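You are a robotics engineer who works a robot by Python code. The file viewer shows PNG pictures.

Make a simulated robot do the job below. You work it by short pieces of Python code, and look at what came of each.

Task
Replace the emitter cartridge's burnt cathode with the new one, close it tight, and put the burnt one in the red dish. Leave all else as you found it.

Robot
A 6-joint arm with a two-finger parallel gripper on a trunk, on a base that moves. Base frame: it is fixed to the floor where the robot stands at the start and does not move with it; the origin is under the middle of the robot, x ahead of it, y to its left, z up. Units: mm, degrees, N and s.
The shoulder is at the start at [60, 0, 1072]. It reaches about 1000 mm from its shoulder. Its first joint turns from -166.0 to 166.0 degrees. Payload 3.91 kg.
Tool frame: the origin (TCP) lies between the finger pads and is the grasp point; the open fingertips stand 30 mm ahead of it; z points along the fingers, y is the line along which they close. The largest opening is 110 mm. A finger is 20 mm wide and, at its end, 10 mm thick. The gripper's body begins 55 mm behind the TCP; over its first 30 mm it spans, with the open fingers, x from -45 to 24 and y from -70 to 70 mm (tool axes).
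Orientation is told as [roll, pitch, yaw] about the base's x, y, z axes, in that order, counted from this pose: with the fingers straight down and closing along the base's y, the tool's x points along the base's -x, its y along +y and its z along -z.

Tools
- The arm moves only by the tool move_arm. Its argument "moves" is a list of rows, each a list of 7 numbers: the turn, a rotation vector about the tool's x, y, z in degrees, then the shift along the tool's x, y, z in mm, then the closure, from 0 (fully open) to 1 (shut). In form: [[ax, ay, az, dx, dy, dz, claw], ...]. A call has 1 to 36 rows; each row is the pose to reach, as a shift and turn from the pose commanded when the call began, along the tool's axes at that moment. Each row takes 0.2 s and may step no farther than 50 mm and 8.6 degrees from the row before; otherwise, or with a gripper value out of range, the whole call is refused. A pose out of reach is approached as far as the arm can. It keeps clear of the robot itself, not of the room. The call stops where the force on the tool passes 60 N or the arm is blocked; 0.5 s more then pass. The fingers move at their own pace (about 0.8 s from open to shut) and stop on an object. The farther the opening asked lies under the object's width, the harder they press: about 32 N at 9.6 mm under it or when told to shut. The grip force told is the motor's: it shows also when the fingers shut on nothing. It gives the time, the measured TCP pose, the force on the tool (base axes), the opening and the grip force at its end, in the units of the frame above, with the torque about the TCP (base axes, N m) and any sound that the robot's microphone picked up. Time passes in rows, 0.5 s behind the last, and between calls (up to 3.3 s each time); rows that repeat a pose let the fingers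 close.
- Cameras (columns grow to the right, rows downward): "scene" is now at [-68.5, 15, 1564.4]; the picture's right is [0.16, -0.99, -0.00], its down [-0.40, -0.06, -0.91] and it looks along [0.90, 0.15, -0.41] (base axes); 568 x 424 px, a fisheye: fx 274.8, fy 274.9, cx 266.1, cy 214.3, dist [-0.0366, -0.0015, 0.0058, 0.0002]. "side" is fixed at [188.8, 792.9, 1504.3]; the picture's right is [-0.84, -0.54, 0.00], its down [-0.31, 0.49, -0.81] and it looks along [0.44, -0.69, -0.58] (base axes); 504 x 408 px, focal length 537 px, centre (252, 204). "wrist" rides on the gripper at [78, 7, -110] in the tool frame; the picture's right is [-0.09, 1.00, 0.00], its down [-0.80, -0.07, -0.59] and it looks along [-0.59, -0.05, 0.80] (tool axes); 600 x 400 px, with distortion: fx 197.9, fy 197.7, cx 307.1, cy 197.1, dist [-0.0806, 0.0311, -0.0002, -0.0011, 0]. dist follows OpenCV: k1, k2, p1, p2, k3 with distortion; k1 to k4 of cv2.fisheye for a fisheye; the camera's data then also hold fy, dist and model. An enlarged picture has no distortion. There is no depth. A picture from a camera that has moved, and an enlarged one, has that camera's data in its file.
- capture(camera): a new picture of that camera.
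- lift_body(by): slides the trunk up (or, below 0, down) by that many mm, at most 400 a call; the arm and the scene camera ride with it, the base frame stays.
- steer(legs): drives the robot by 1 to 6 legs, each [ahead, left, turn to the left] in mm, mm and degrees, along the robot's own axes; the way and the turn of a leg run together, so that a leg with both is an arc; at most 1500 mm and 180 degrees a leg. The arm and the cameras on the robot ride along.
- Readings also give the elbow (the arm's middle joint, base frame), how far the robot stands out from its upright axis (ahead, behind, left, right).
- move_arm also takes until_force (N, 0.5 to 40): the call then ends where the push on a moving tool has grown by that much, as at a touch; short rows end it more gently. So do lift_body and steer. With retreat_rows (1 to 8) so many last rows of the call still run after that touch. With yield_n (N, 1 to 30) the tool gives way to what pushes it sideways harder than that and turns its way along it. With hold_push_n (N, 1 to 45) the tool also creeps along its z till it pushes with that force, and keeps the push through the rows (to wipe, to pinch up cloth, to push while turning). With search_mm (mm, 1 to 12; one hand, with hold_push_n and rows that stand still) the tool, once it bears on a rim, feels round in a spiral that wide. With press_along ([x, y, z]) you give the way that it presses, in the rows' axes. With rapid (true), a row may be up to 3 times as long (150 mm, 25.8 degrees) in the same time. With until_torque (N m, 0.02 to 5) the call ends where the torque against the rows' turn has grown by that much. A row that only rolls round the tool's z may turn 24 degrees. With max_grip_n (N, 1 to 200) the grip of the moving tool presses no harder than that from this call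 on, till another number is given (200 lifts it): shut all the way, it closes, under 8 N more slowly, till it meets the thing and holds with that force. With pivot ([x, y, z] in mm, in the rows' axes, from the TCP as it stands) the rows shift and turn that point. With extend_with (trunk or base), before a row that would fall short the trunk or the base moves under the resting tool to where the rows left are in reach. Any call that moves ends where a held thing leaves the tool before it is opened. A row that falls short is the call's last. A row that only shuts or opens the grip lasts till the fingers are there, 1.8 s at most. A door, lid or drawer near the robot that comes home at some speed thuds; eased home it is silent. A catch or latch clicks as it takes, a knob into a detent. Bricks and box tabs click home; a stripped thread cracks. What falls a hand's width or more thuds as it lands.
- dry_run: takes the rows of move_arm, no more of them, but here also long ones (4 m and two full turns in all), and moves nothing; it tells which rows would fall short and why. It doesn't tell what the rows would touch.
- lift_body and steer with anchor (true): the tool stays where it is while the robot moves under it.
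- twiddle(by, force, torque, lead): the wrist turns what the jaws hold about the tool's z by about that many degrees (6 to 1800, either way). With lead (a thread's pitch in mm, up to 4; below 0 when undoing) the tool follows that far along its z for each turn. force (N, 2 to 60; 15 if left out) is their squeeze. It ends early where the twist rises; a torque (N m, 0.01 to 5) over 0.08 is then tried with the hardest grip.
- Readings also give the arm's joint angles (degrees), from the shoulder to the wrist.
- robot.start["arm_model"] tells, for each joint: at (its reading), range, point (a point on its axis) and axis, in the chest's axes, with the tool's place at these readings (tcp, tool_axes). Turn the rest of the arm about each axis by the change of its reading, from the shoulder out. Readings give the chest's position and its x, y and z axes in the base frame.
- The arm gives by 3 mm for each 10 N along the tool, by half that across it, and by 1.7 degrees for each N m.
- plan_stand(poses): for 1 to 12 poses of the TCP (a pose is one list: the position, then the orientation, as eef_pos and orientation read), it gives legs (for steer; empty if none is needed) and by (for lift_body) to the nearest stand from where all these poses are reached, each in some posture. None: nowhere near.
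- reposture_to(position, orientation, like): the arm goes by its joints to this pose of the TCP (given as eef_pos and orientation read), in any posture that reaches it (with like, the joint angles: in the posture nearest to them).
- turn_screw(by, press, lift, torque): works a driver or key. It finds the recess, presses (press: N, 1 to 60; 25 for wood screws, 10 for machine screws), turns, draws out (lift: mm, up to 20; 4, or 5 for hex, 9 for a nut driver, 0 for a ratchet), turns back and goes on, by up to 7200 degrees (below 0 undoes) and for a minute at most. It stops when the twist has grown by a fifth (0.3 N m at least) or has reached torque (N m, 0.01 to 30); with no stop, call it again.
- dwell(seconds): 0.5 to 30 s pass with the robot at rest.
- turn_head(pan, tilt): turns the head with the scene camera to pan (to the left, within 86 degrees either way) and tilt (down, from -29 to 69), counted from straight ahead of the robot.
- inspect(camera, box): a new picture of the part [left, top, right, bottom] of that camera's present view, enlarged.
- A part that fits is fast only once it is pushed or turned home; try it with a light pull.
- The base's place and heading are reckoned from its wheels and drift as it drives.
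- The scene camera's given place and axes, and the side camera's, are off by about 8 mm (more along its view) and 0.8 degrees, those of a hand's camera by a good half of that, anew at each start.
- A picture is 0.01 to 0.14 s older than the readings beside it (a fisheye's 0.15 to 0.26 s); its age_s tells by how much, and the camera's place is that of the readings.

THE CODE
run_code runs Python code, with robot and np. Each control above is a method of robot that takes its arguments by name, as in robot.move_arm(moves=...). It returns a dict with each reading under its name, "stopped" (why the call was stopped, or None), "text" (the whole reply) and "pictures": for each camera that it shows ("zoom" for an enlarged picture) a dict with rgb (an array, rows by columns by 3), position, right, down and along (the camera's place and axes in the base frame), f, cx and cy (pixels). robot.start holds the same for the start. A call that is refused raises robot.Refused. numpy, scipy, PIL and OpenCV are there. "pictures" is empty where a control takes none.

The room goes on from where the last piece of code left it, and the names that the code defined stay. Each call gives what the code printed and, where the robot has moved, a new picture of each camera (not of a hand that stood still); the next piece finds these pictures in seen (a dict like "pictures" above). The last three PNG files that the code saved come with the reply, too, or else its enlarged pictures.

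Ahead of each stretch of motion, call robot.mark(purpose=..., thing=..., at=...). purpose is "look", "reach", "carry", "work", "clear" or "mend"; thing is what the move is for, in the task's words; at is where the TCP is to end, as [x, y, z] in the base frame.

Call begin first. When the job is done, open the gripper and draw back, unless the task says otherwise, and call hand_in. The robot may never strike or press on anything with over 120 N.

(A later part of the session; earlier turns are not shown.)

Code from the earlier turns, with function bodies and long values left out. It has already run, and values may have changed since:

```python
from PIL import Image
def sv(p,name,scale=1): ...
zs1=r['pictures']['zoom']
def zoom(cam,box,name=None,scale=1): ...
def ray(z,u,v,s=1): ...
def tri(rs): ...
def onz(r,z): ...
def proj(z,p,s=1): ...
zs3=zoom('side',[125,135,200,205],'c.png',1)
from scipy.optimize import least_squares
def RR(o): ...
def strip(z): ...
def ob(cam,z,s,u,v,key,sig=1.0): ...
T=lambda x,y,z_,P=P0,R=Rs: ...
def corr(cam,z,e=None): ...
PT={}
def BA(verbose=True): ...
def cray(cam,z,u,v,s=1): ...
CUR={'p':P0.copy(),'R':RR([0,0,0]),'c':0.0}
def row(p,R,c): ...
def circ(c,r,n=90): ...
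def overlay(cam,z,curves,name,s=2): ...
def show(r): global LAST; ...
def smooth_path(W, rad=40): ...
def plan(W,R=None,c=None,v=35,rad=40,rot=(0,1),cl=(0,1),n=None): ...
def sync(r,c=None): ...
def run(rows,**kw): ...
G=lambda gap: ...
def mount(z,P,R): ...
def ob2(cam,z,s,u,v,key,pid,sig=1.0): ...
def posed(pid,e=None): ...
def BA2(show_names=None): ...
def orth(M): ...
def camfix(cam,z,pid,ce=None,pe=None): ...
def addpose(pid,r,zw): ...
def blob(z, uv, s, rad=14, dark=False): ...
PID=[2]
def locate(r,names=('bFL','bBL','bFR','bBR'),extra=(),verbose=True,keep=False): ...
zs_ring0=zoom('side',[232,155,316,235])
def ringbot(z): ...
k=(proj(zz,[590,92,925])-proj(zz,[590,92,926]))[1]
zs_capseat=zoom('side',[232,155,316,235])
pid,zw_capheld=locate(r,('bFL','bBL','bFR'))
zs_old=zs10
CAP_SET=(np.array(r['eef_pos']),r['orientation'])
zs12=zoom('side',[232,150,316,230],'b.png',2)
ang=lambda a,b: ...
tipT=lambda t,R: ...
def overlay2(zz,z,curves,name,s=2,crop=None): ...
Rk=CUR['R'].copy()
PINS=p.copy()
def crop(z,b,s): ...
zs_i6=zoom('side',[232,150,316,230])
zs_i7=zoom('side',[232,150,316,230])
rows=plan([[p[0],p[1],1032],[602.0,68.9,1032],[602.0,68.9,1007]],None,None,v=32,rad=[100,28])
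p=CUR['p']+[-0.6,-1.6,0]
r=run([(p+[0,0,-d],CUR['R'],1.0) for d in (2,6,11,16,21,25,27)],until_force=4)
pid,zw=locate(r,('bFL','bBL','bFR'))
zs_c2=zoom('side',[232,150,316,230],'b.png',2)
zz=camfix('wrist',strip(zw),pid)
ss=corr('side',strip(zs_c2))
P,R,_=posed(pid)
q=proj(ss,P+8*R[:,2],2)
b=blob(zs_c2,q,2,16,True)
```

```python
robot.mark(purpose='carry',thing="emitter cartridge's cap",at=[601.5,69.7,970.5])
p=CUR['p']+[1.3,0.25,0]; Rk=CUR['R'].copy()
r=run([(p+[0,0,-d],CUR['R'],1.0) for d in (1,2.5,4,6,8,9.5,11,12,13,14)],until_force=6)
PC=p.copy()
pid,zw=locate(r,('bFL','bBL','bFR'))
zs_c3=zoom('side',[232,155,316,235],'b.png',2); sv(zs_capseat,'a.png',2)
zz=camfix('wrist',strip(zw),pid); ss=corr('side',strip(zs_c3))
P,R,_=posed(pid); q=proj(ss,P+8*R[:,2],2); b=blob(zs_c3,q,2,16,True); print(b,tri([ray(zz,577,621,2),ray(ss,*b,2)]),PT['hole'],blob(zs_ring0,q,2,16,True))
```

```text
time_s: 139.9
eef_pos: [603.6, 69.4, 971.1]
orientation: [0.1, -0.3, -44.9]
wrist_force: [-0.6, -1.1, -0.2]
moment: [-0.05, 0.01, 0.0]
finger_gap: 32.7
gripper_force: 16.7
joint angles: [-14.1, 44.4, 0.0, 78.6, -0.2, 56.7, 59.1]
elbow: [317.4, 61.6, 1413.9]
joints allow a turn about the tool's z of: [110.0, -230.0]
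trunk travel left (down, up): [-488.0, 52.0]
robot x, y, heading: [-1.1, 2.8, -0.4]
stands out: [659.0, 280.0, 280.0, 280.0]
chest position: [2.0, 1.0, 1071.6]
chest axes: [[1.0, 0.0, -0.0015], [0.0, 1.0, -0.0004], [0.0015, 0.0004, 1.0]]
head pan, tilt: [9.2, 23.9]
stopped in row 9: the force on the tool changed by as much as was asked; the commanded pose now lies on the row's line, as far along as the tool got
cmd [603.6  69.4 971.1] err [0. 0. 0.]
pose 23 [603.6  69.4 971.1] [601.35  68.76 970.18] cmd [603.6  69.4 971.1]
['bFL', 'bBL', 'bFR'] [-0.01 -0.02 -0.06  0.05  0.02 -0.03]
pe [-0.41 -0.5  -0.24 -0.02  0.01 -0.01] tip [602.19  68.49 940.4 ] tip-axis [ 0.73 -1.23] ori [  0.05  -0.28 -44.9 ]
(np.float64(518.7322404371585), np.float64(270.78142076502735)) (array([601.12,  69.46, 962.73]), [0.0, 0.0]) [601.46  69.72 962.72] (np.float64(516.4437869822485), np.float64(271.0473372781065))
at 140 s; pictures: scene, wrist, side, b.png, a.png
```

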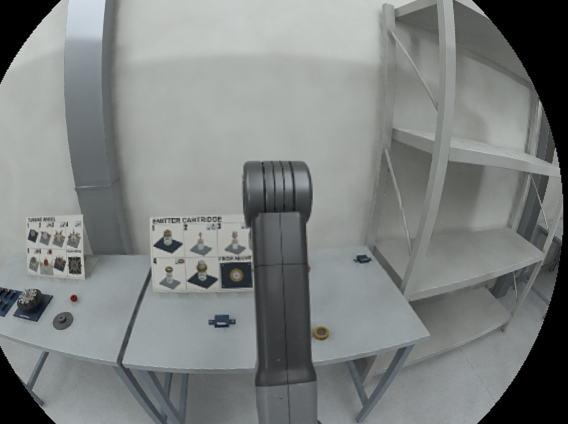

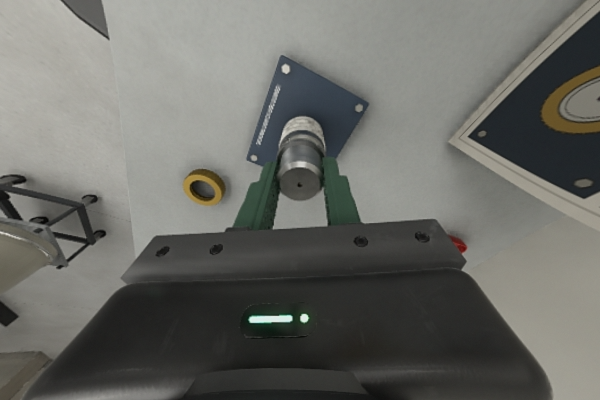

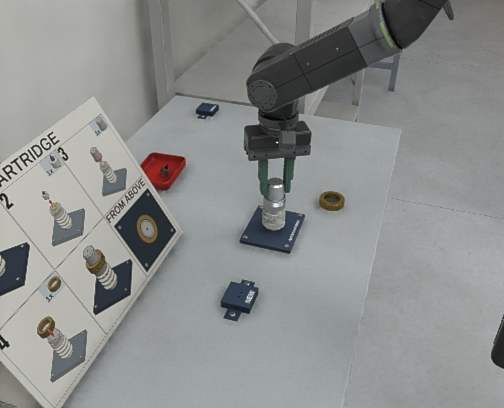

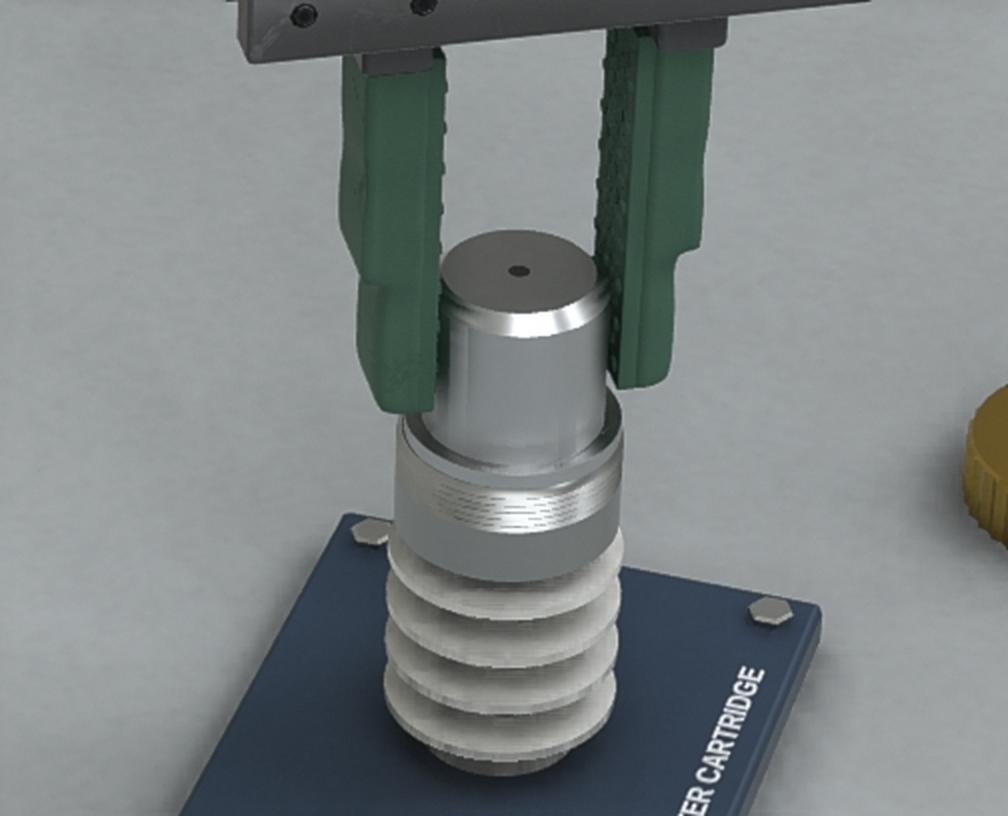

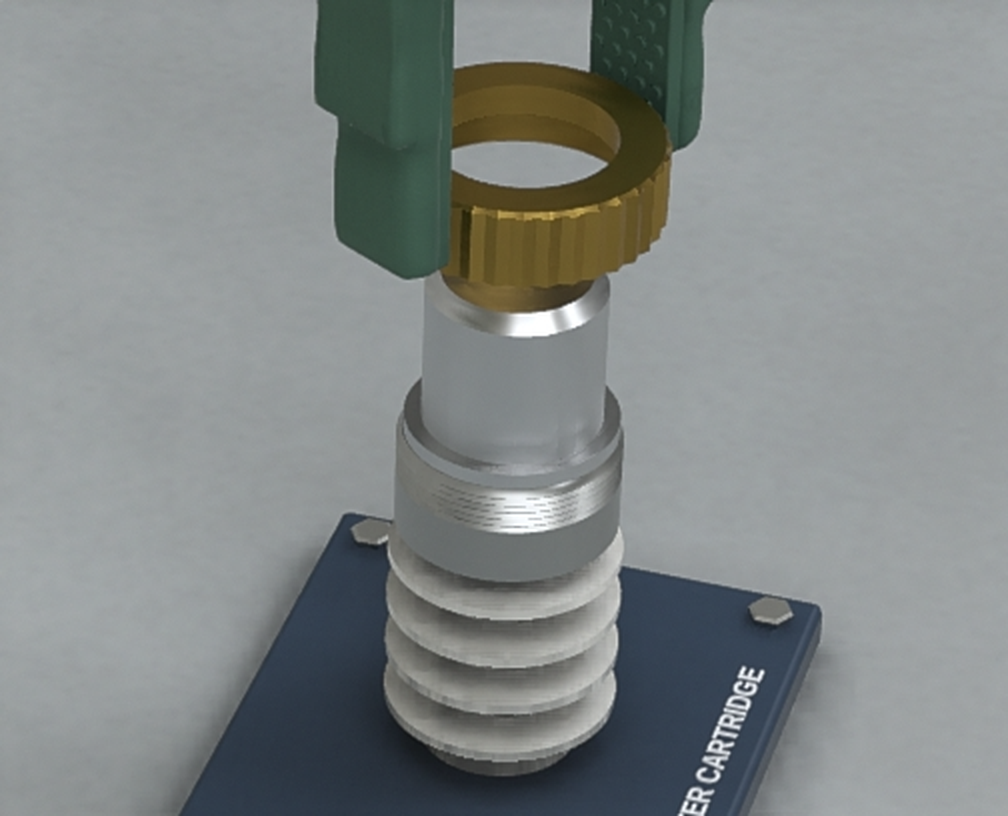

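```python
CUR['p']=np.array([PC[0],PC[1],970.5]); CUR['R']=Rk
robot.mark(purpose='clear',thing="emitter cartridge's cap",at=[602,69,970.5])
r=run([(CUR['p'],CUR['R'],G(48))])
robot.mark(purpose='reach',thing="emitter cartridge's ring",at=[546.5,-76,883])
rows=plan([[PC[0],PC[1],1025],[546.8,-77,1015],[546.8,-77,885]],RR([0,0,60]),G(70),v=35,rad=[28,90],cl=(.0,.5),rot=(0.03,.92)); print(len(rows))
print(np.array([np.r_[q[0]+30*q[1][:,2]] for q in rows]).round(0).tolist())
r=run(rows)
zw_r=zoom('wrist',[200,45,410,225]); PID[0]+=1; pid_r=PID[0]; addpose(pid_r,r,zw_r)
zz=camfix('wrist',strip(zw_r),pid_r); P,R,_=posed(pid_r); c=P+30*R[:,2]
overlay2(zz,zw_r,[circ([c[0],c[1],863.7],17.5),circ([c[0],c[1],863.7],26.5),circ([c[0],c[1],849.7],26.5)],'a.png',4,(700,700,1700,1500))
zs_r=zoom('side',[270,150,354,234],'b.png',2)
```

```text
time_s: 140.6
eef_pos: [603.5, 69.6, 971.4]
orientation: [0.1, -0.3, -44.9]
wrist_force: [0.3, 0.2, -0.3]
mean force: [-0.17, 0.04, -0.51]
moment: [0.0, -0.02, -0.02]
finger_gap: 47.9
gripper_force: 0.2
joint angles: [-14.1, 44.4, 0.0, 78.5, -0.2, 56.8, 59.1]
elbow: [317.4, 61.6, 1413.9]
joints allow a turn about the tool's z of: [110.0, -230.0]
trunk travel left (down, up): [-488.0, 52.0]
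robot x, y, heading: [-1.1, 2.8, -0.4]
stands out: [659.0, 280.0, 280.0, 280.0]
chest position: [1.9, 1.0, 1071.7]
chest axes: [[1.0, 0.0, -0.0014], [0.0, 1.0, -0.0004], [0.0014, 0.0004, 1.0]]
head pan, tilt: [9.2, 23.9]
cmd [602.7   67.55 970.5 ] err [0.8  2.05 0.9 ]
23
[[603.0, 68.0, 942.0], [603.0, 68.0, 947.0], [603.0, 68.0, 954.0], [603.0, 68.0, 965.0], [602.0, 67.0, 977.0], [600.0, 60.0, 989.0], [594.0, 46.0, 993.0], [588.0, 30.0, 992.0], [582.0, 13.0, 991.0], [575.0, -4.0, 990.0], [568.0, -22.0, 987.0], [561.0, -39.0, 981.0], [556.0, -54.0, 969.0], [552.0, -65.0, 955.0], [549.0, -72.0, 938.0], [547.0, -75.0, 921.0], [547.0, -77.0, 905.0], [547.0, -77.0, 891.0], [547.0, -77.0, 879.0], [547.0, -77.0, 869.0], [547.0, -77.0, 861.0], [547.0, -77.0, 857.0], [547.0, -77.0, 855.0]]
time_s: 145.3
eef_pos: [547.3, -76.5, 884.9]
orientation: [0.1, -0.1, 60.0]
wrist_force: [0.2, 0.3, 0.1]
moment: [-0.03, 0.01, 0.01]
finger_gap: 68.9
gripper_force: 0.0
joint angles: [1.3, 48.5, 0.0, 90.4, 0.1, 41.2, -61.4]
elbow: [350.5, -7.2, 1395.0]
joints allow a turn about the tool's z of: [230.0, -110.0]
trunk travel left (down, up): [-488.0, 52.0]
robot x, y, heading: [-1.1, 2.8, -0.4]
stands out: [608.0, 280.0, 280.0, 280.0]
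chest position: [1.5, 0.3, 1072.0]
chest axes: [[1.0, 0.0, -0.0015], [0.0, 1.0, 0.0002], [0.0015, -0.0002, 1.0]]
head pan, tilt: [9.2, 23.9]
cmd [546.8 -77.  885. ] err [ 0.5  0.5 -0.1]
pose 24 [547.3 -76.5 884.9] [548.24 -75.11 884.  ] cmd [546.8 -77.  885. ]
at 145 s; pictures: scene, wrist, side, a.png, b.png
```

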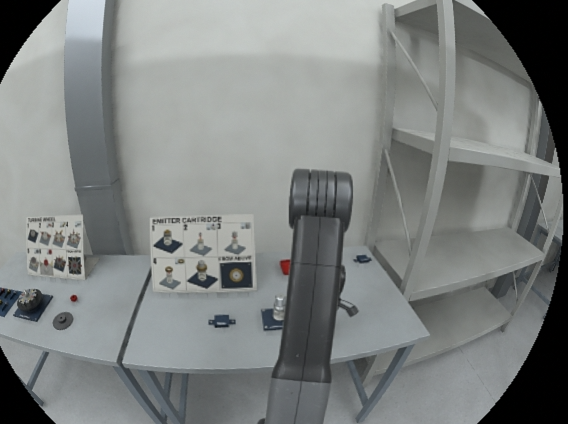

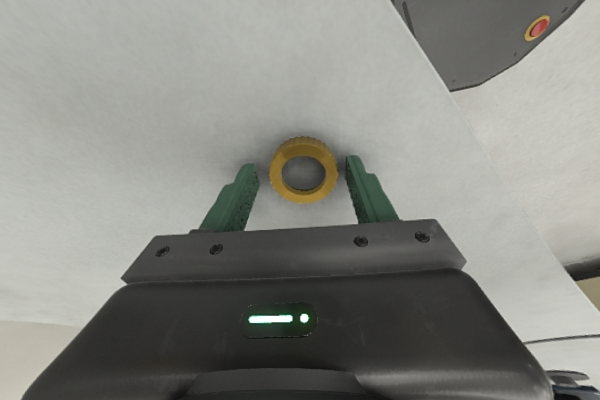

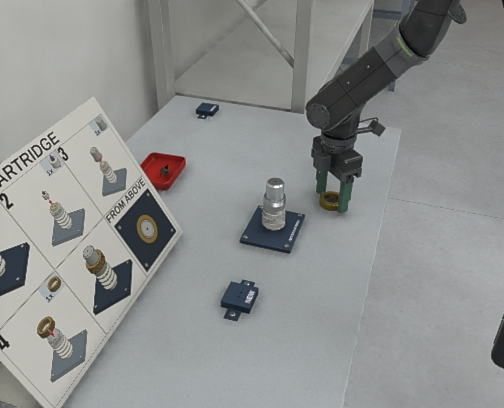

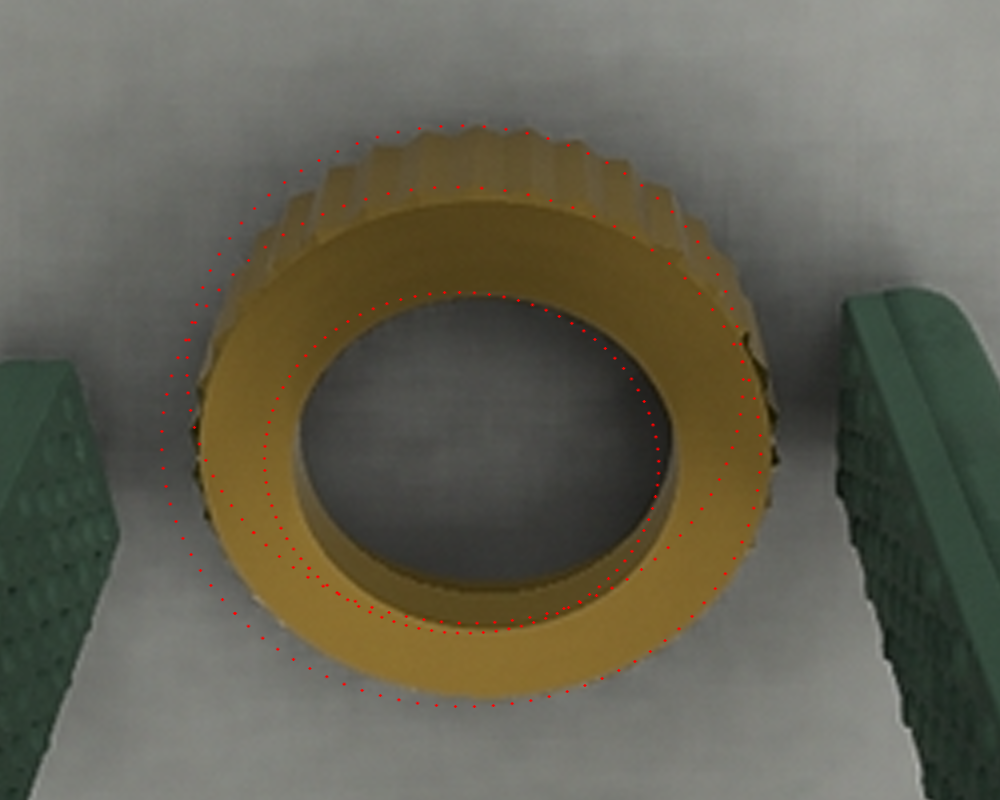

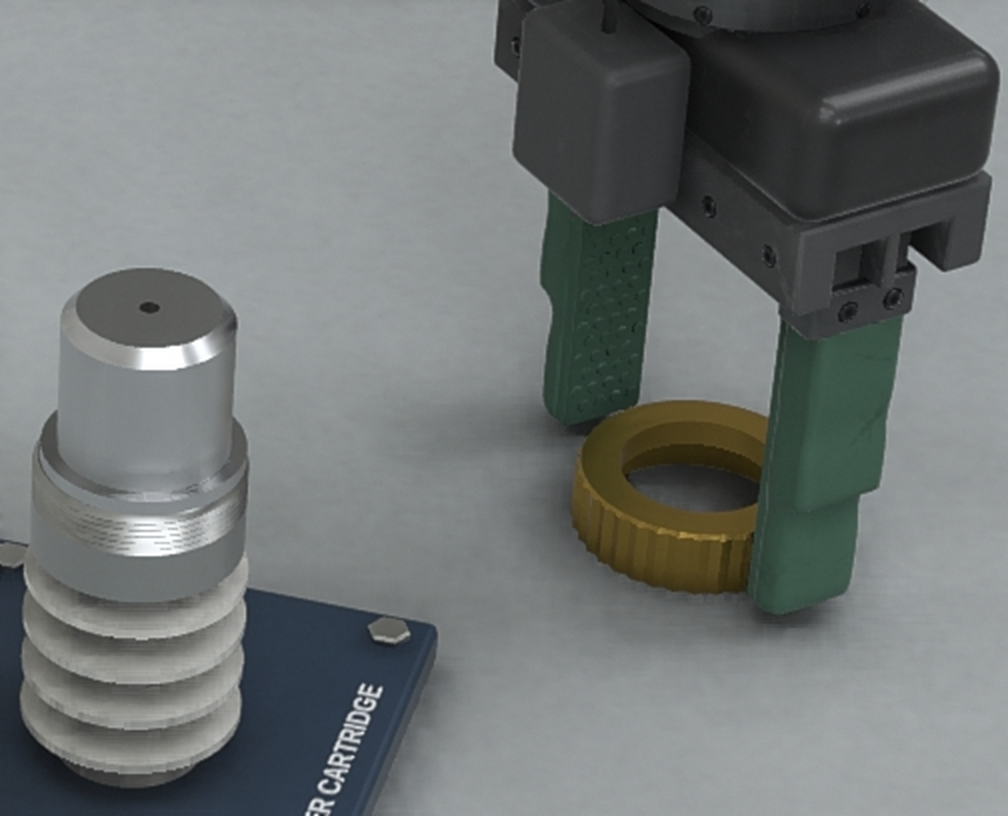

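```python
p=CUR['p']+2.0*CUR['R'][:,1]+[0,0,-2.3]
r=run([(p,CUR['R'],G(61)),(p,CUR['R'],1.0)],max_grip_n=24)
robot.mark(purpose='carry',thing="emitter cartridge's ring",at=[601.5,69.7,1003])
rows=plan([[p[0],p[1],1030],[601.3,68.0,1030],[601.3,68.0,1004]],RR([0,0,135]),None,v=32,rad=[100,28],rot=(.05,.9)); print(len(rows))
print(np.array([np.r_[q[0]+33*q[1][:,2]] for q in rows]).round(0).tolist())
r=run(rows)
pid,zw=locate(r,('bFR','bBR','bBL')); sv(zw,'a.png',2)
zs_r1=zoom('side',[232,135,316,215],'b.png',2)
```

```text
time_s: 146.6
eef_pos: [544.6, -75.6, 883.1]
orientation: [0.0, -0.1, 59.9]
wrist_force: [0.7, -1.7, 2.8]
moment: [-0.05, -0.12, -0.04]
finger_gap: 51.7
gripper_force: 22.6
joint angles: [1.3, 48.5, 0.0, 90.9, 0.1, 40.5, -61.3]
elbow: [349.8, -6.2, 1397.4]
joints allow a turn about the tool's z of: [230.0, -110.0]
trunk travel left (down, up): [-488.0, 52.0]
robot x, y, heading: [-1.1, 2.8, -0.4]
stands out: [606.0, 280.0, 280.0, 280.0]
chest position: [1.3, 0.3, 1072.0]
chest axes: [[1.0, 0.0, -0.0013], [0.0, 1.0, 0.0002], [0.0013, -0.0002, 1.0]]
head pan, tilt: [9.2, 23.9]
cmd [545.07 -76.   882.7 ] err [-0.47  0.4   0.4 ]
17
[[545.0, -76.0, 853.0], [545.0, -76.0, 861.0], [545.0, -76.0, 873.0], [545.0, -76.0, 890.0], [545.0, -76.0, 909.0], [546.0, -73.0, 931.0], [548.0, -68.0, 954.0], [553.0, -56.0, 975.0], [560.0, -37.0, 990.0], [569.0, -15.0, 996.0], [577.0, 7.0, 997.0], [585.0, 27.0, 997.0], [593.0, 46.0, 997.0], [598.0, 60.0, 992.0], [601.0, 67.0, 982.0], [601.0, 68.0, 974.0], [601.0, 68.0, 971.0]]
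time_s: 150.5
eef_pos: [600.5, 66.7, 1004.1]
orientation: [-0.3, -0.2, 135.0]
wrist_force: [0.2, 0.8, 0.0]
moment: [0.0, 0.0, 0.0]
finger_gap: 51.7
gripper_force: 22.3
joint angles: [-13.9, 41.4, 0.0, 77.4, 0.3, 61.0, -121.1]
elbow: [301.2, 58.9, 1429.3]
joints allow a turn about the tool's z of: [290.0, -50.0]
trunk travel left (down, up): [-488.0, 52.0]
robot x, y, heading: [-1.1, 2.8, -0.4]
stands out: [674.0, 280.0, 280.0, 280.0]
chest position: [2.7, 0.9, 1071.1]
chest axes: [[1.0, 0.0, -0.0014], [0.0, 1.0, -0.0004], [0.0014, 0.0004, 1.0]]
head pan, tilt: [9.2, 23.9]
cmd [ 601.3   68.  1004. ] err [-0.8 -1.3  0.1]
pose 25 [ 600.5   66.7 1004.1] [ 597.75   70.02 1003.39] cmd [ 601.3   68.  1004. ]
['bFR', 'bBR', 'bBL'] [-0.02  0.05 -0.   -0.09  0.05  0.03]
pe [ 0.01 -0.52  0.02 -0.03  0.   -0.01] tip [599.21  67.99 973.76] tip-axis [-2.25 -1.73] ori [ -0.31  -0.09 134.92]
at 150 s; pictures: scene, wrist, side, a.png, b.png
```

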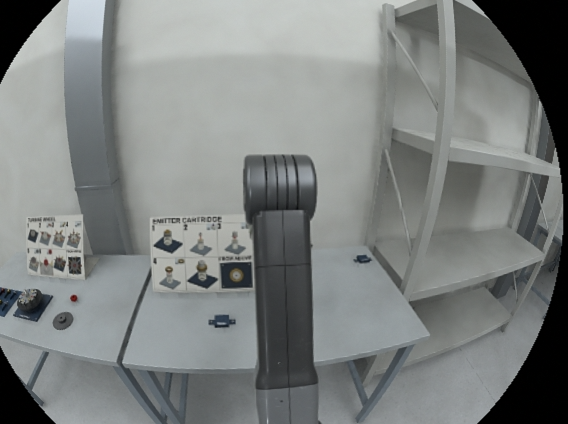

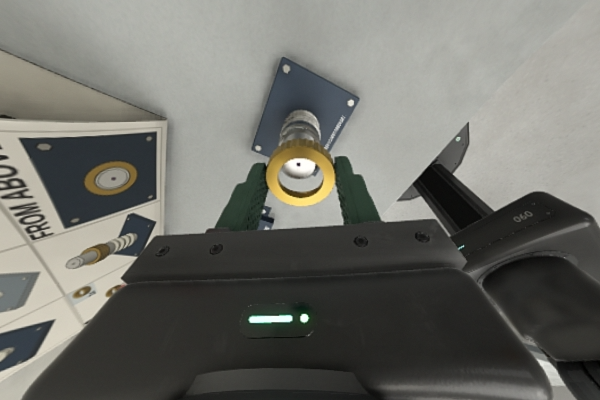

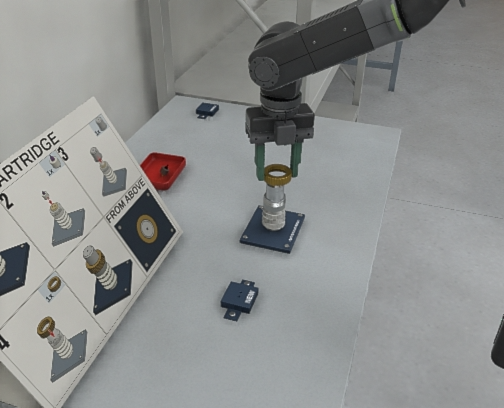

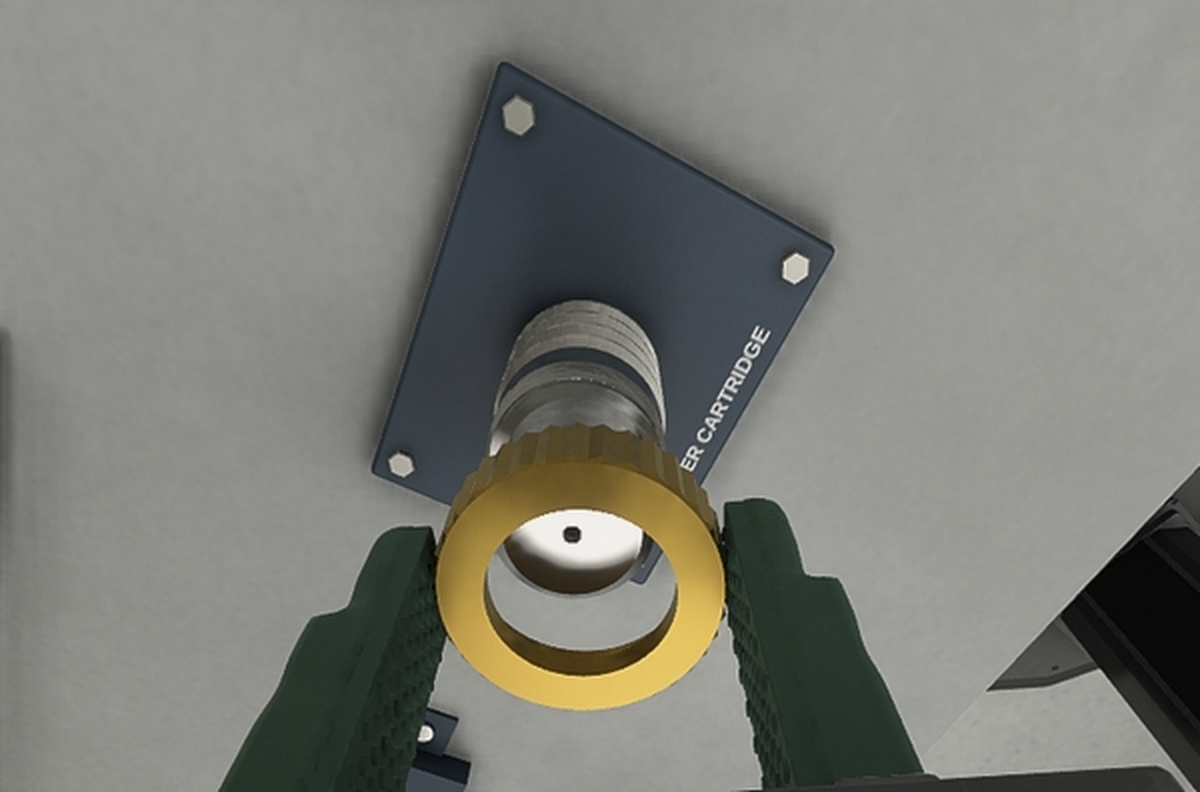

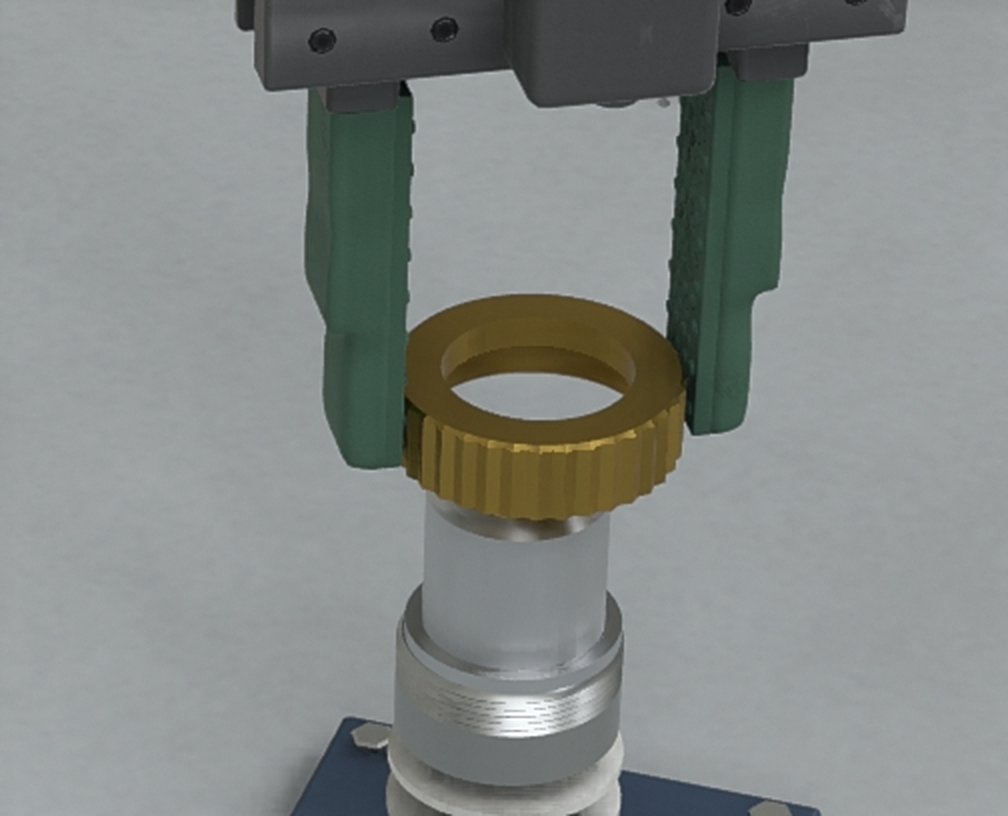

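```python
zz=camfix('wrist',strip(zw),pid); ss=corr('side',strip(zs_r1)); P,R,_=posed(pid)
def ext(z,c,r_): q=proj(z,circ(c,r_,360),2); return np.r_[q.min(0),q.max(0)]
s=least_squares(lambda x:np.r_[ext(zz,x[:3],x[3])-[485,508,678,676],ext(ss,x[:3],x[3])-[441,318,636,421]],[600,68,984,17.3]); print(s.x,s.fun)
RINH=R.T@(s.x[:3]-P); print('ring in hand',RINH)
print('cap',tri([ray(zz,572,534.5,2),ray(corr('side',strip(zs_r)),149,307,2)]))
AX=np.array([601.4,69.6])
d=AX-s.x[:2]; print(d)
p=CUR['p']+[d[0],d[1],0]
r=run([(CUR['p']+[d[0]*f,d[1]*f,-h_],CUR['R'],1.0) for f,h_ in ((.6,1.5),(1,4),(1,8),(1,11),(1,12))],until_force=4)
pid,zw=locate(r,('bFR','bBR','bBL')); P,R,_=posed(pid); print('ring',P+R@RINH)
zs_r2=zoom('side',[232,135,316,215],'b.png',2)
```

```text
[598.54  68.44 985.4   17.15] [-1.56  0.43  0.51 -0.64  0.99  0.35  0.1  -0.22]
ring in hand [-0.81  0.09 18.36]
cap (array([600.94,  69.61, 962.77]), [0.1, 0.1])
[2.86 1.16]
time_s: 151.8
eef_pos: [603.1, 70.5, 992.4]
orientation: [-0.2, -0.2, 135.0]
wrist_force: [-0.8, -0.8, -1.5]
moment: [0.01, 0.04, 0.01]
finger_gap: 51.7
gripper_force: 22.7
joint angles: [-14.0, 42.8, 0.0, 77.2, 0.3, 59.8, -121.0]
elbow: [309.0, 60.1, 1424.6]
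joints allow a turn about the tool's z of: [290.0, -50.0]
trunk travel left (down, up): [-488.0, 52.0]
robot x, y, heading: [-1.1, 2.8, -0.4]
stands out: [678.0, 280.0, 280.0, 280.0]
chest position: [2.8, 0.9, 1071.1]
chest axes: [[1.0, 0.0, -0.0015], [0.0, 1.0, -0.0004], [0.0015, 0.0004, 1.0]]
head pan, tilt: [9.2, 23.9]
cmd [604.16  69.16 992.  ] err [-1.06  1.34  0.4 ]
pose 26 [603.1  70.5 992.4] [602.04  71.3  991.72] cmd [604.16  69.16 992.  ]
['bFR', 'bBR', 'bBL'] [ 0.05  0.02 -0.07 -0.06  0.08  0.  ]
pe [ 0.09 -1.19  0.04 -0.05 -0.    0.02] tip [602.71  69.83 962.1 ] tip-axis [1.25 0.11] ori [ -0.23  -0.1  134.93]
ring [602.05  70.29 973.74]
at 152 s; pictures: scene, wrist, side, b.png
```

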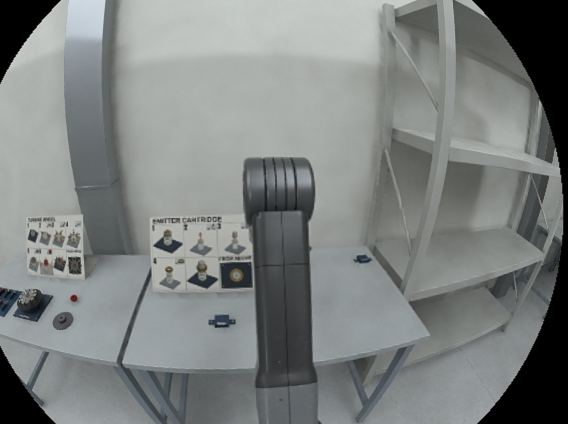

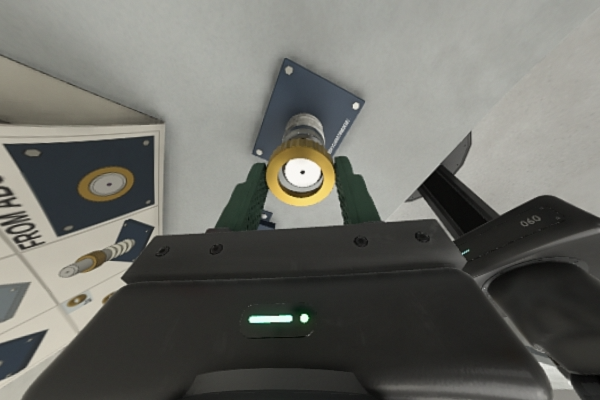

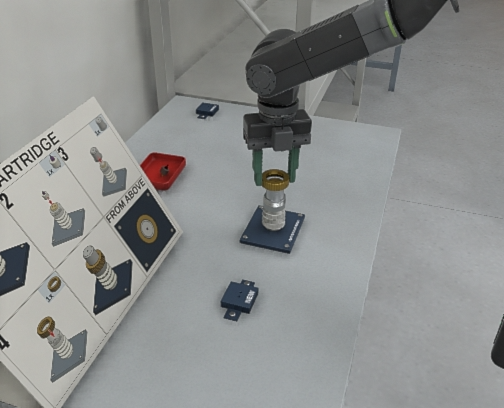

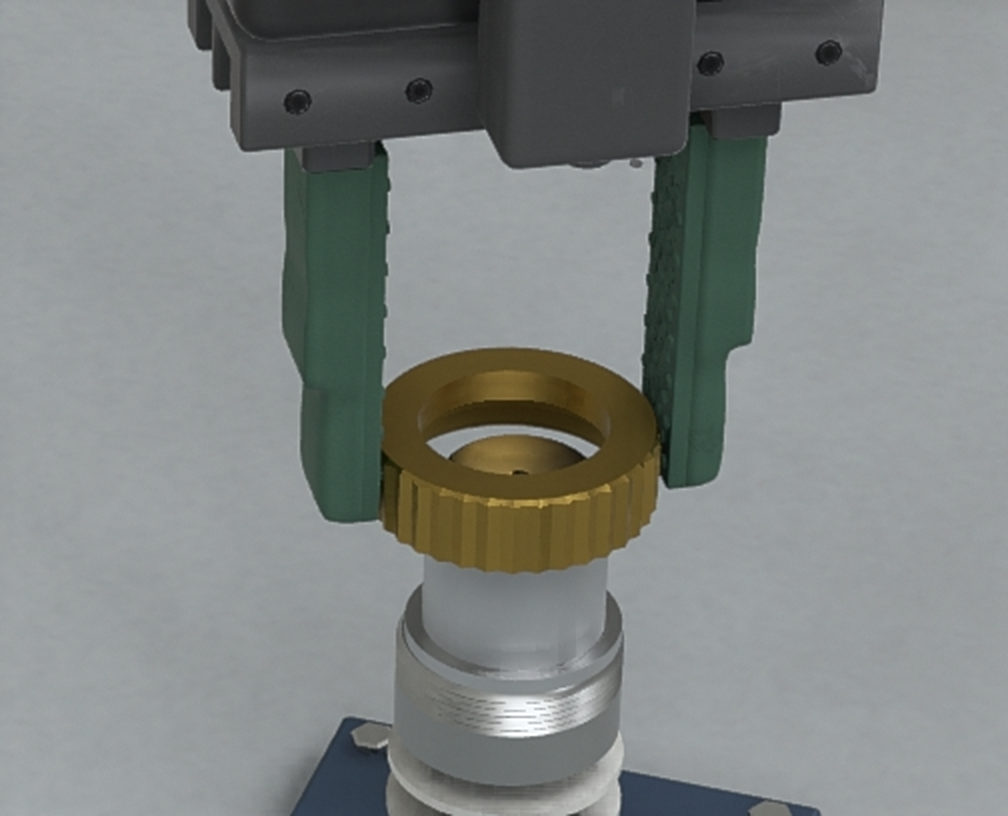

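```python
robot.mark(purpose='carry',thing="emitter cartridge's ring",at=[601.8,69.3,962.5])
p=CUR['p']+[-0.55,-0.55,0]; Rk=CUR['R'].copy(); PR=p.copy()
r=run([(p+[0,0,-d],CUR['R'],1.0) for d in (1.5,4,7,10,14,18,22,25,27,28.5,30,31.5,33,34,35)],until_force=5)
pid,zw=locate(r,('bFR','bBR')); P,R,_=posed(pid); print('ring',P+R@RINH); sv(zw,'a.png',2)
zs_r3=zoom('side',[232,155,316,235],'b.png',2); print('rise',(ringbot(zs_ring0)-ringbot(zs_r3))/k)
```

```text
time_s: 155.0
eef_pos: [604.0, 68.8, 961.9]
orientation: [-0.2, -0.3, 135.0]
wrist_force: [-0.4, -0.9, -1.0]
moment: [-0.05, 0.08, -0.02]
finger_gap: 51.7
gripper_force: 22.6
joint angles: [-13.9, 45.4, 0.0, 78.5, 0.4, 56.0, -121.2]
elbow: [322.8, 64.2, 1408.5]
joints allow a turn about the tool's z of: [290.0, -50.0]
trunk travel left (down, up): [-487.0, 53.0]
robot x, y, heading: [-1.1, 2.8, -0.4]
stands out: [677.0, 280.0, 280.0, 280.0]
chest position: [2.8, 0.8, 1071.0]
chest axes: [[1.0, 0.0, -0.0015], [0.0, 1.0, -0.0003], [0.0015, 0.0003, 1.0]]
head pan, tilt: [9.2, 23.9]
stopped in row 13: the force on the tool changed by as much as was asked; the commanded pose now lies on the row's line, as far along as the tool got
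cmd [604.   68.8 961.9] err [0. 0. 0.]
pose 27 [604.   68.8 961.9] [601.28  70.59 959.45] cmd [604.   68.8 961.9]
['bFR', 'bBR'] [ 0.03  0.01  0.03 -0.02]
pe [-0.52 -0.91  0.06 -0.03  0.02 -0.02] tip [602.1   68.98 930.73] tip-axis [ 0.64 -0.74] ori [ -0.24  -0.29 134.93]
ring [601.48  69.41 942.37]
rise 4.311512938350646
at 155 s; pictures: scene, wrist, side, a.png, b.png
```

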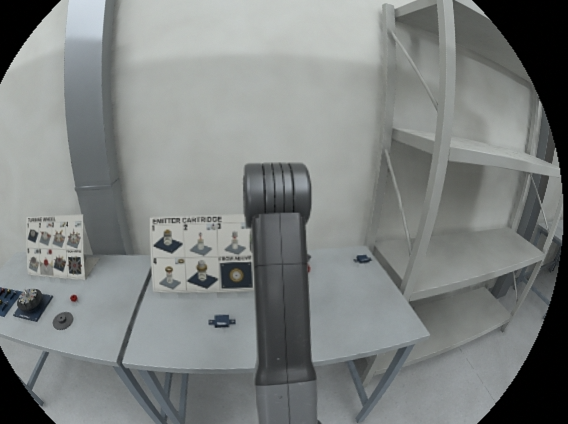

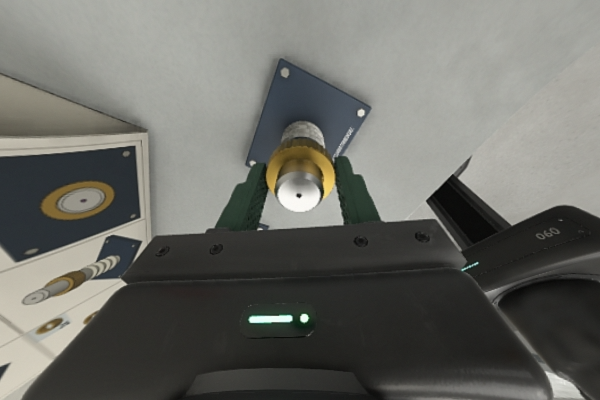

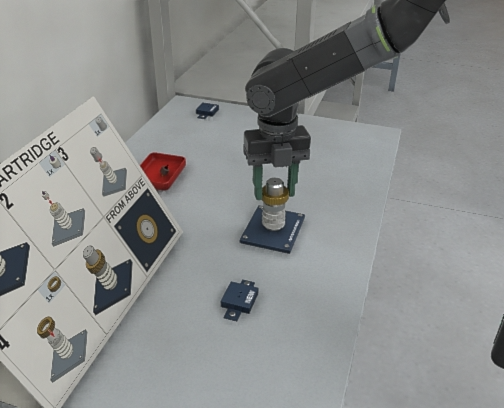

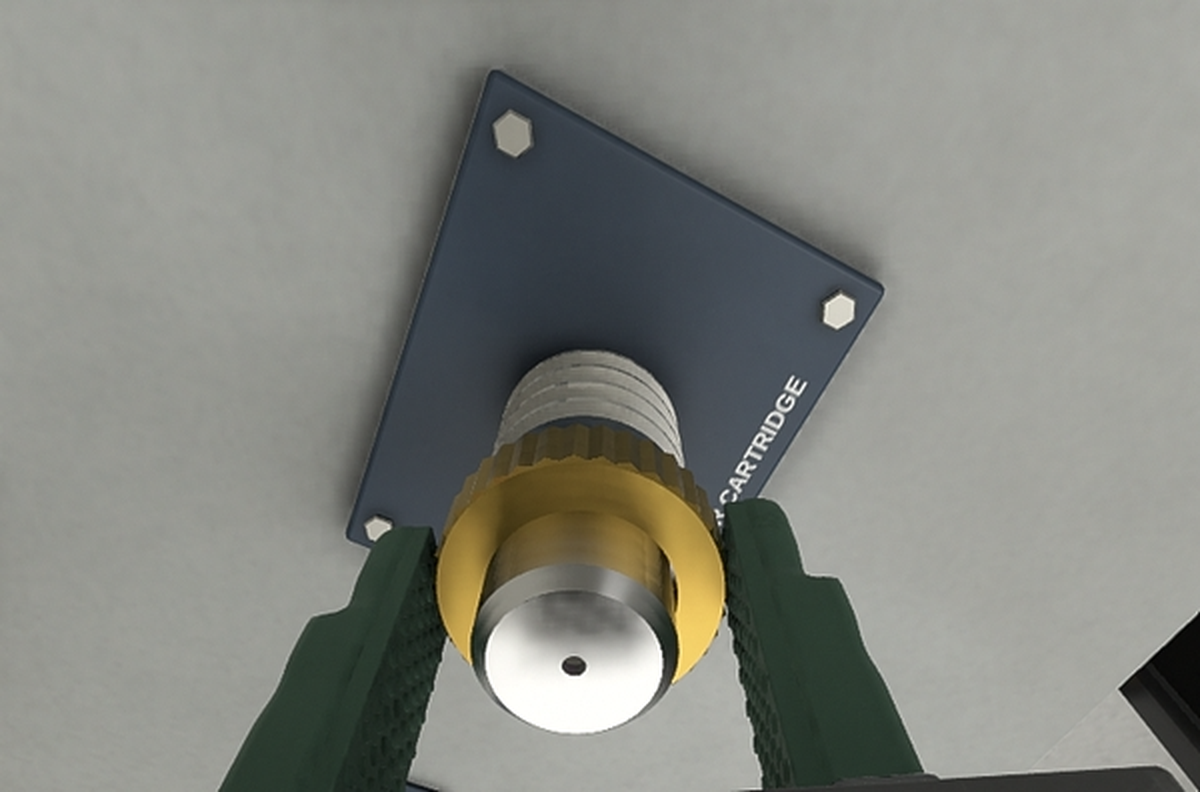

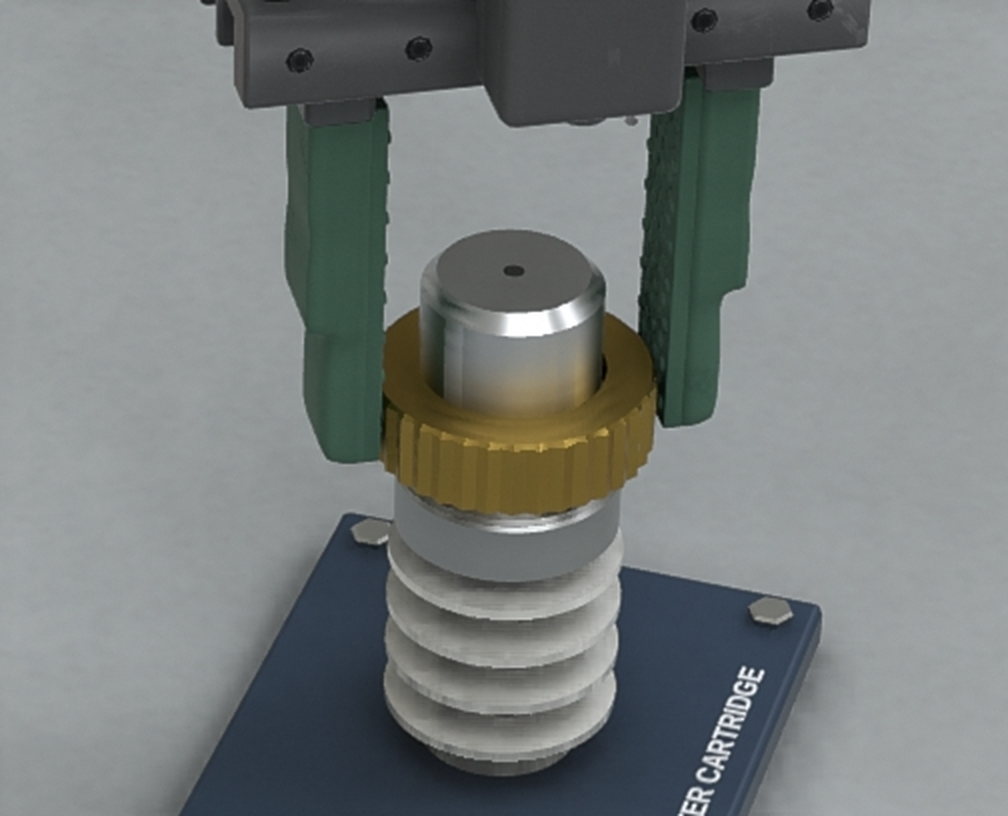

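```python
robot.mark(purpose='work',thing="emitter cartridge's ring",at=[601.5,69.6,956])
r=robot.twiddle(by=1440,force=20,torque=1.0,lead=1.5); show(r)
zs_r4=zoom('side',[232,155,316,235],'b.png',2); print('rise',(ringbot(zs_ring0)-ringbot(zs_r4))/k)
pid,zw=locate(r,('bFR','bBR','bFL','bBL','hole')); sv(zw,'a.png',2)
```

```text
time_s: 207.0
eef_pos: [601.7, 68.8, 957.8]
orientation: [-0.1, -0.3, -55.7]
wrist_force: [0.4, -0.3, -0.3]
mean force: [-0.28, 0.62, -0.75]
moment: [0.04, -0.02, 0.02]
finger_gap: 66.3
gripper_force: 0.1
joint angles: [-14.1, 45.7, 0.0, 78.9, -0.3, 55.3, 70.1]
elbow: [325.9, 68.0, 1409.5]
trunk travel left (down, up): [-487.0, 53.0]
robot x, y, heading: [-1.1, 2.8, -0.4]
stands out: [662.0, 280.0, 280.0, 280.0]
chest position: [2.7, 0.9, 1071.1]
chest axes: [[1.0, 0.0, -0.0015], [0.0, 1.0, -0.0004], [0.0015, 0.0004, 1.0]]
head pan, tilt: [9.2, 23.9]
fingers rolled: 1113.0
strokes: 9
stopped: it turns too hard, or the strokes slip, at about 0.83 N m
rise 0.0008994465297129404
pose 28 [601.7  68.8 957.8] [601.87  68.74 956.72] cmd [604.   68.8 961.9]
['bFR', 'bFL', 'bBL', 'hole'] [-2.51  0.29  0.13 -0.06  0.2   0.2  -0.11 -0.32]
pe [-0.73  0.48 -0.84 -0.15 -0.42 -0.22] tip [601.29  69.   926.42] tip-axis [-0.17 -0.72] ori [  0.11  -0.65 -55.91]
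at 207 s; pictures: scene, wrist, side, b.png, a.png
```

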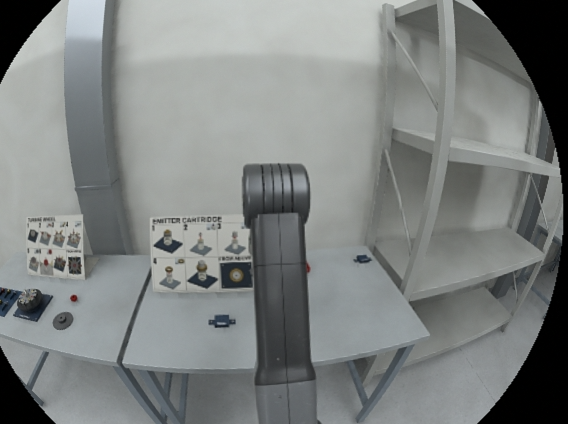

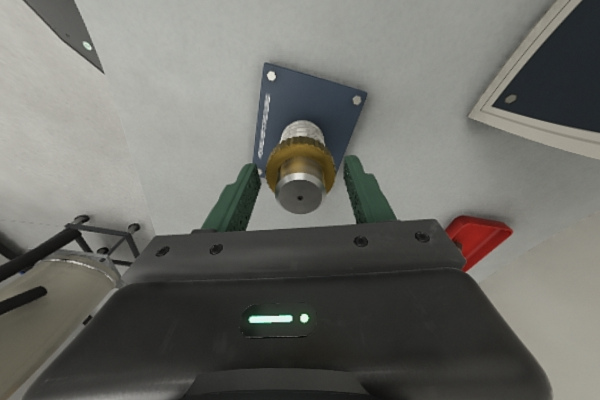

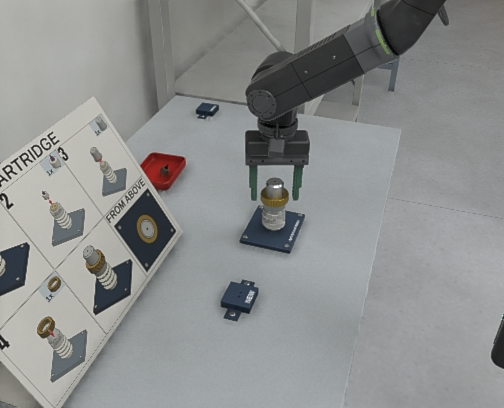

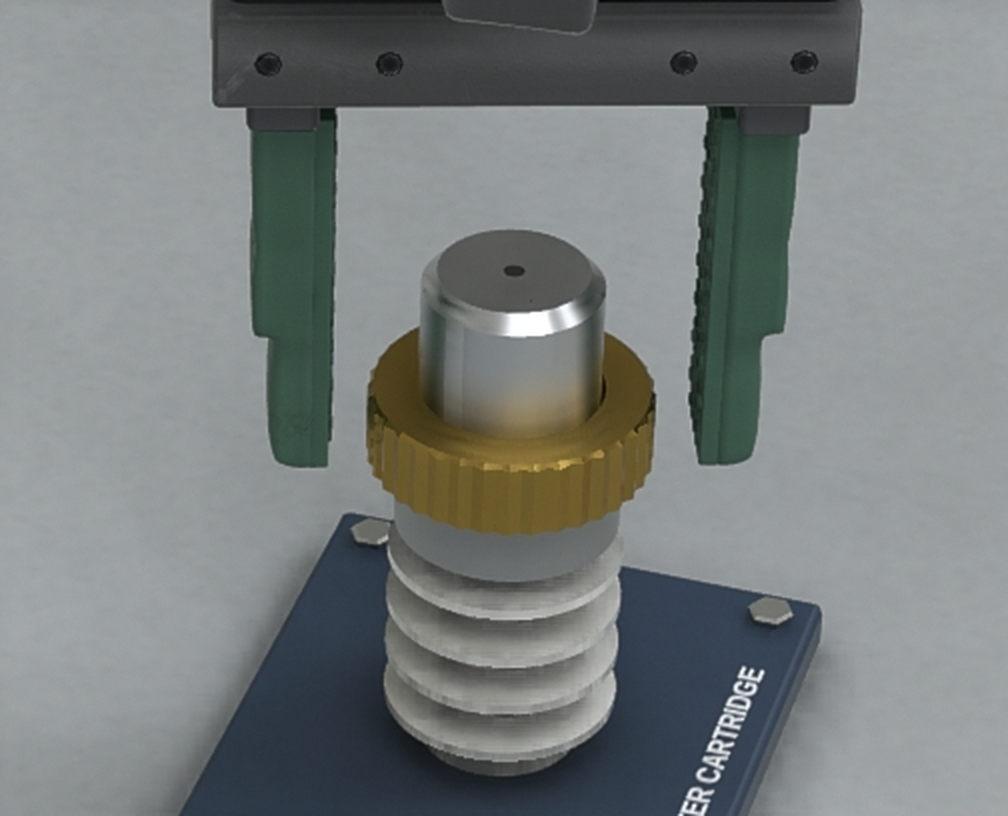

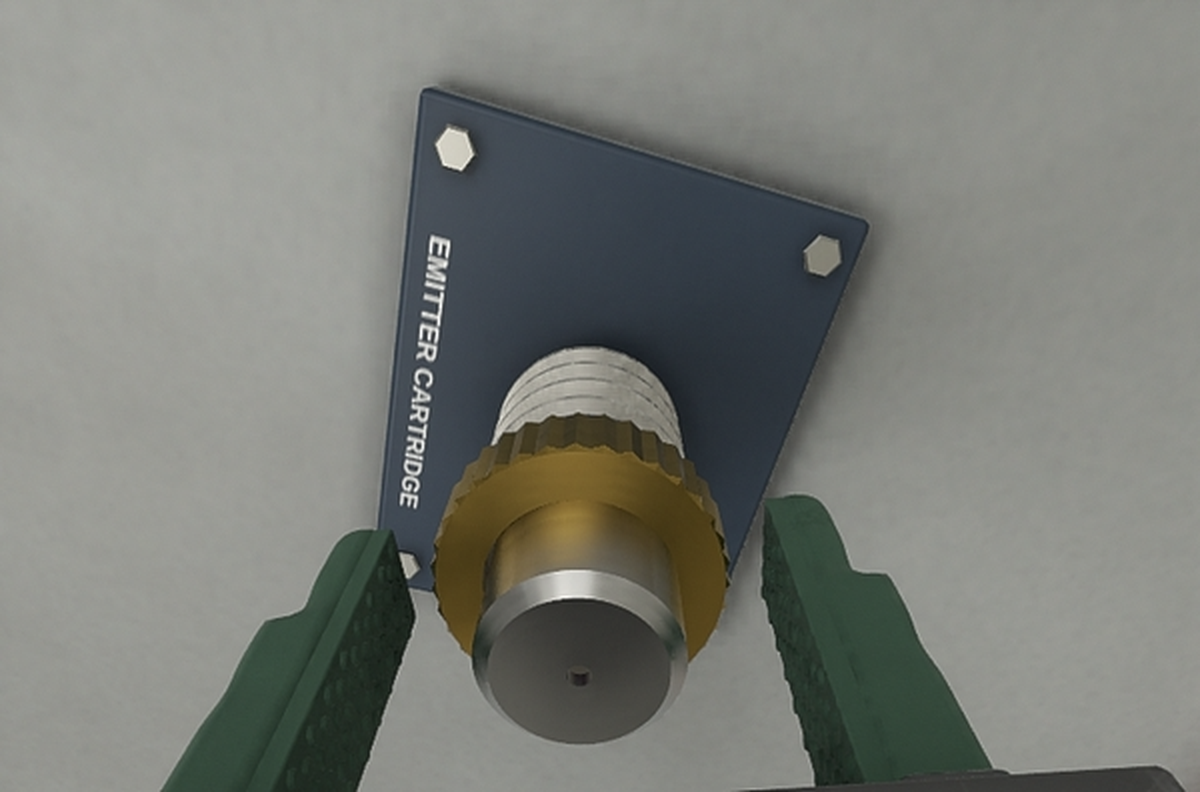

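```python
sync(r,G(66))
robot.mark(purpose='clear',thing="emitter cartridge",at=[520,-60,1130])
rows=plan([CUR['p']+[0,0,140],[520,-60,1130]],None,0.0,v=35,rad=80,cl=(0,.5))
r=run(rows,max_grip_n=200)
za=zoom('side',[225,165,325,265]); zb=zoom('side',[125,135,200,205]); zc=zoom('scene',[250,282,310,342])
Image.fromarray(np.vstack([np.hstack([zs1['rgb'],za['rgb']]),np.hstack([zs3['rgb'],zb['rgb']])])).save('a.png'); sv(zc,'b.png',1.5)
```

```text
time_s: 210.4
eef_pos: [519.4, -61.0, 1128.8]
orientation: [0.0, -0.2, -55.6]
wrist_force: [1.1, 0.3, -1.5]
moment: [0.0, -0.01, 0.01]
finger_gap: 110.0
gripper_force: 0.2
joint angles: [-0.7, 23.8, 0.0, 83.1, -0.3, 73.0, 56.4]
elbow: [187.5, 1.4, 1484.7]
joints allow a turn about the tool's z of: [110.0, -220.0]
trunk travel left (down, up): [-487.0, 53.0]
robot x, y, heading: [-1.1, 2.8, -0.4]
stands out: [584.0, 280.0, 280.0, 280.0]
chest position: [2.2, 0.5, 1071.1]
chest axes: [[1.0, 0.0, -0.0009], [0.0, 1.0, 0.0], [0.0009, 0.0, 1.0]]
head pan, tilt: [9.2, 23.9]
cmd [ 520.  -60. 1130.] err [-0.6 -1.  -1.2]
at 210 s; pictures: scene, wrist, side, a.png, b.png
```

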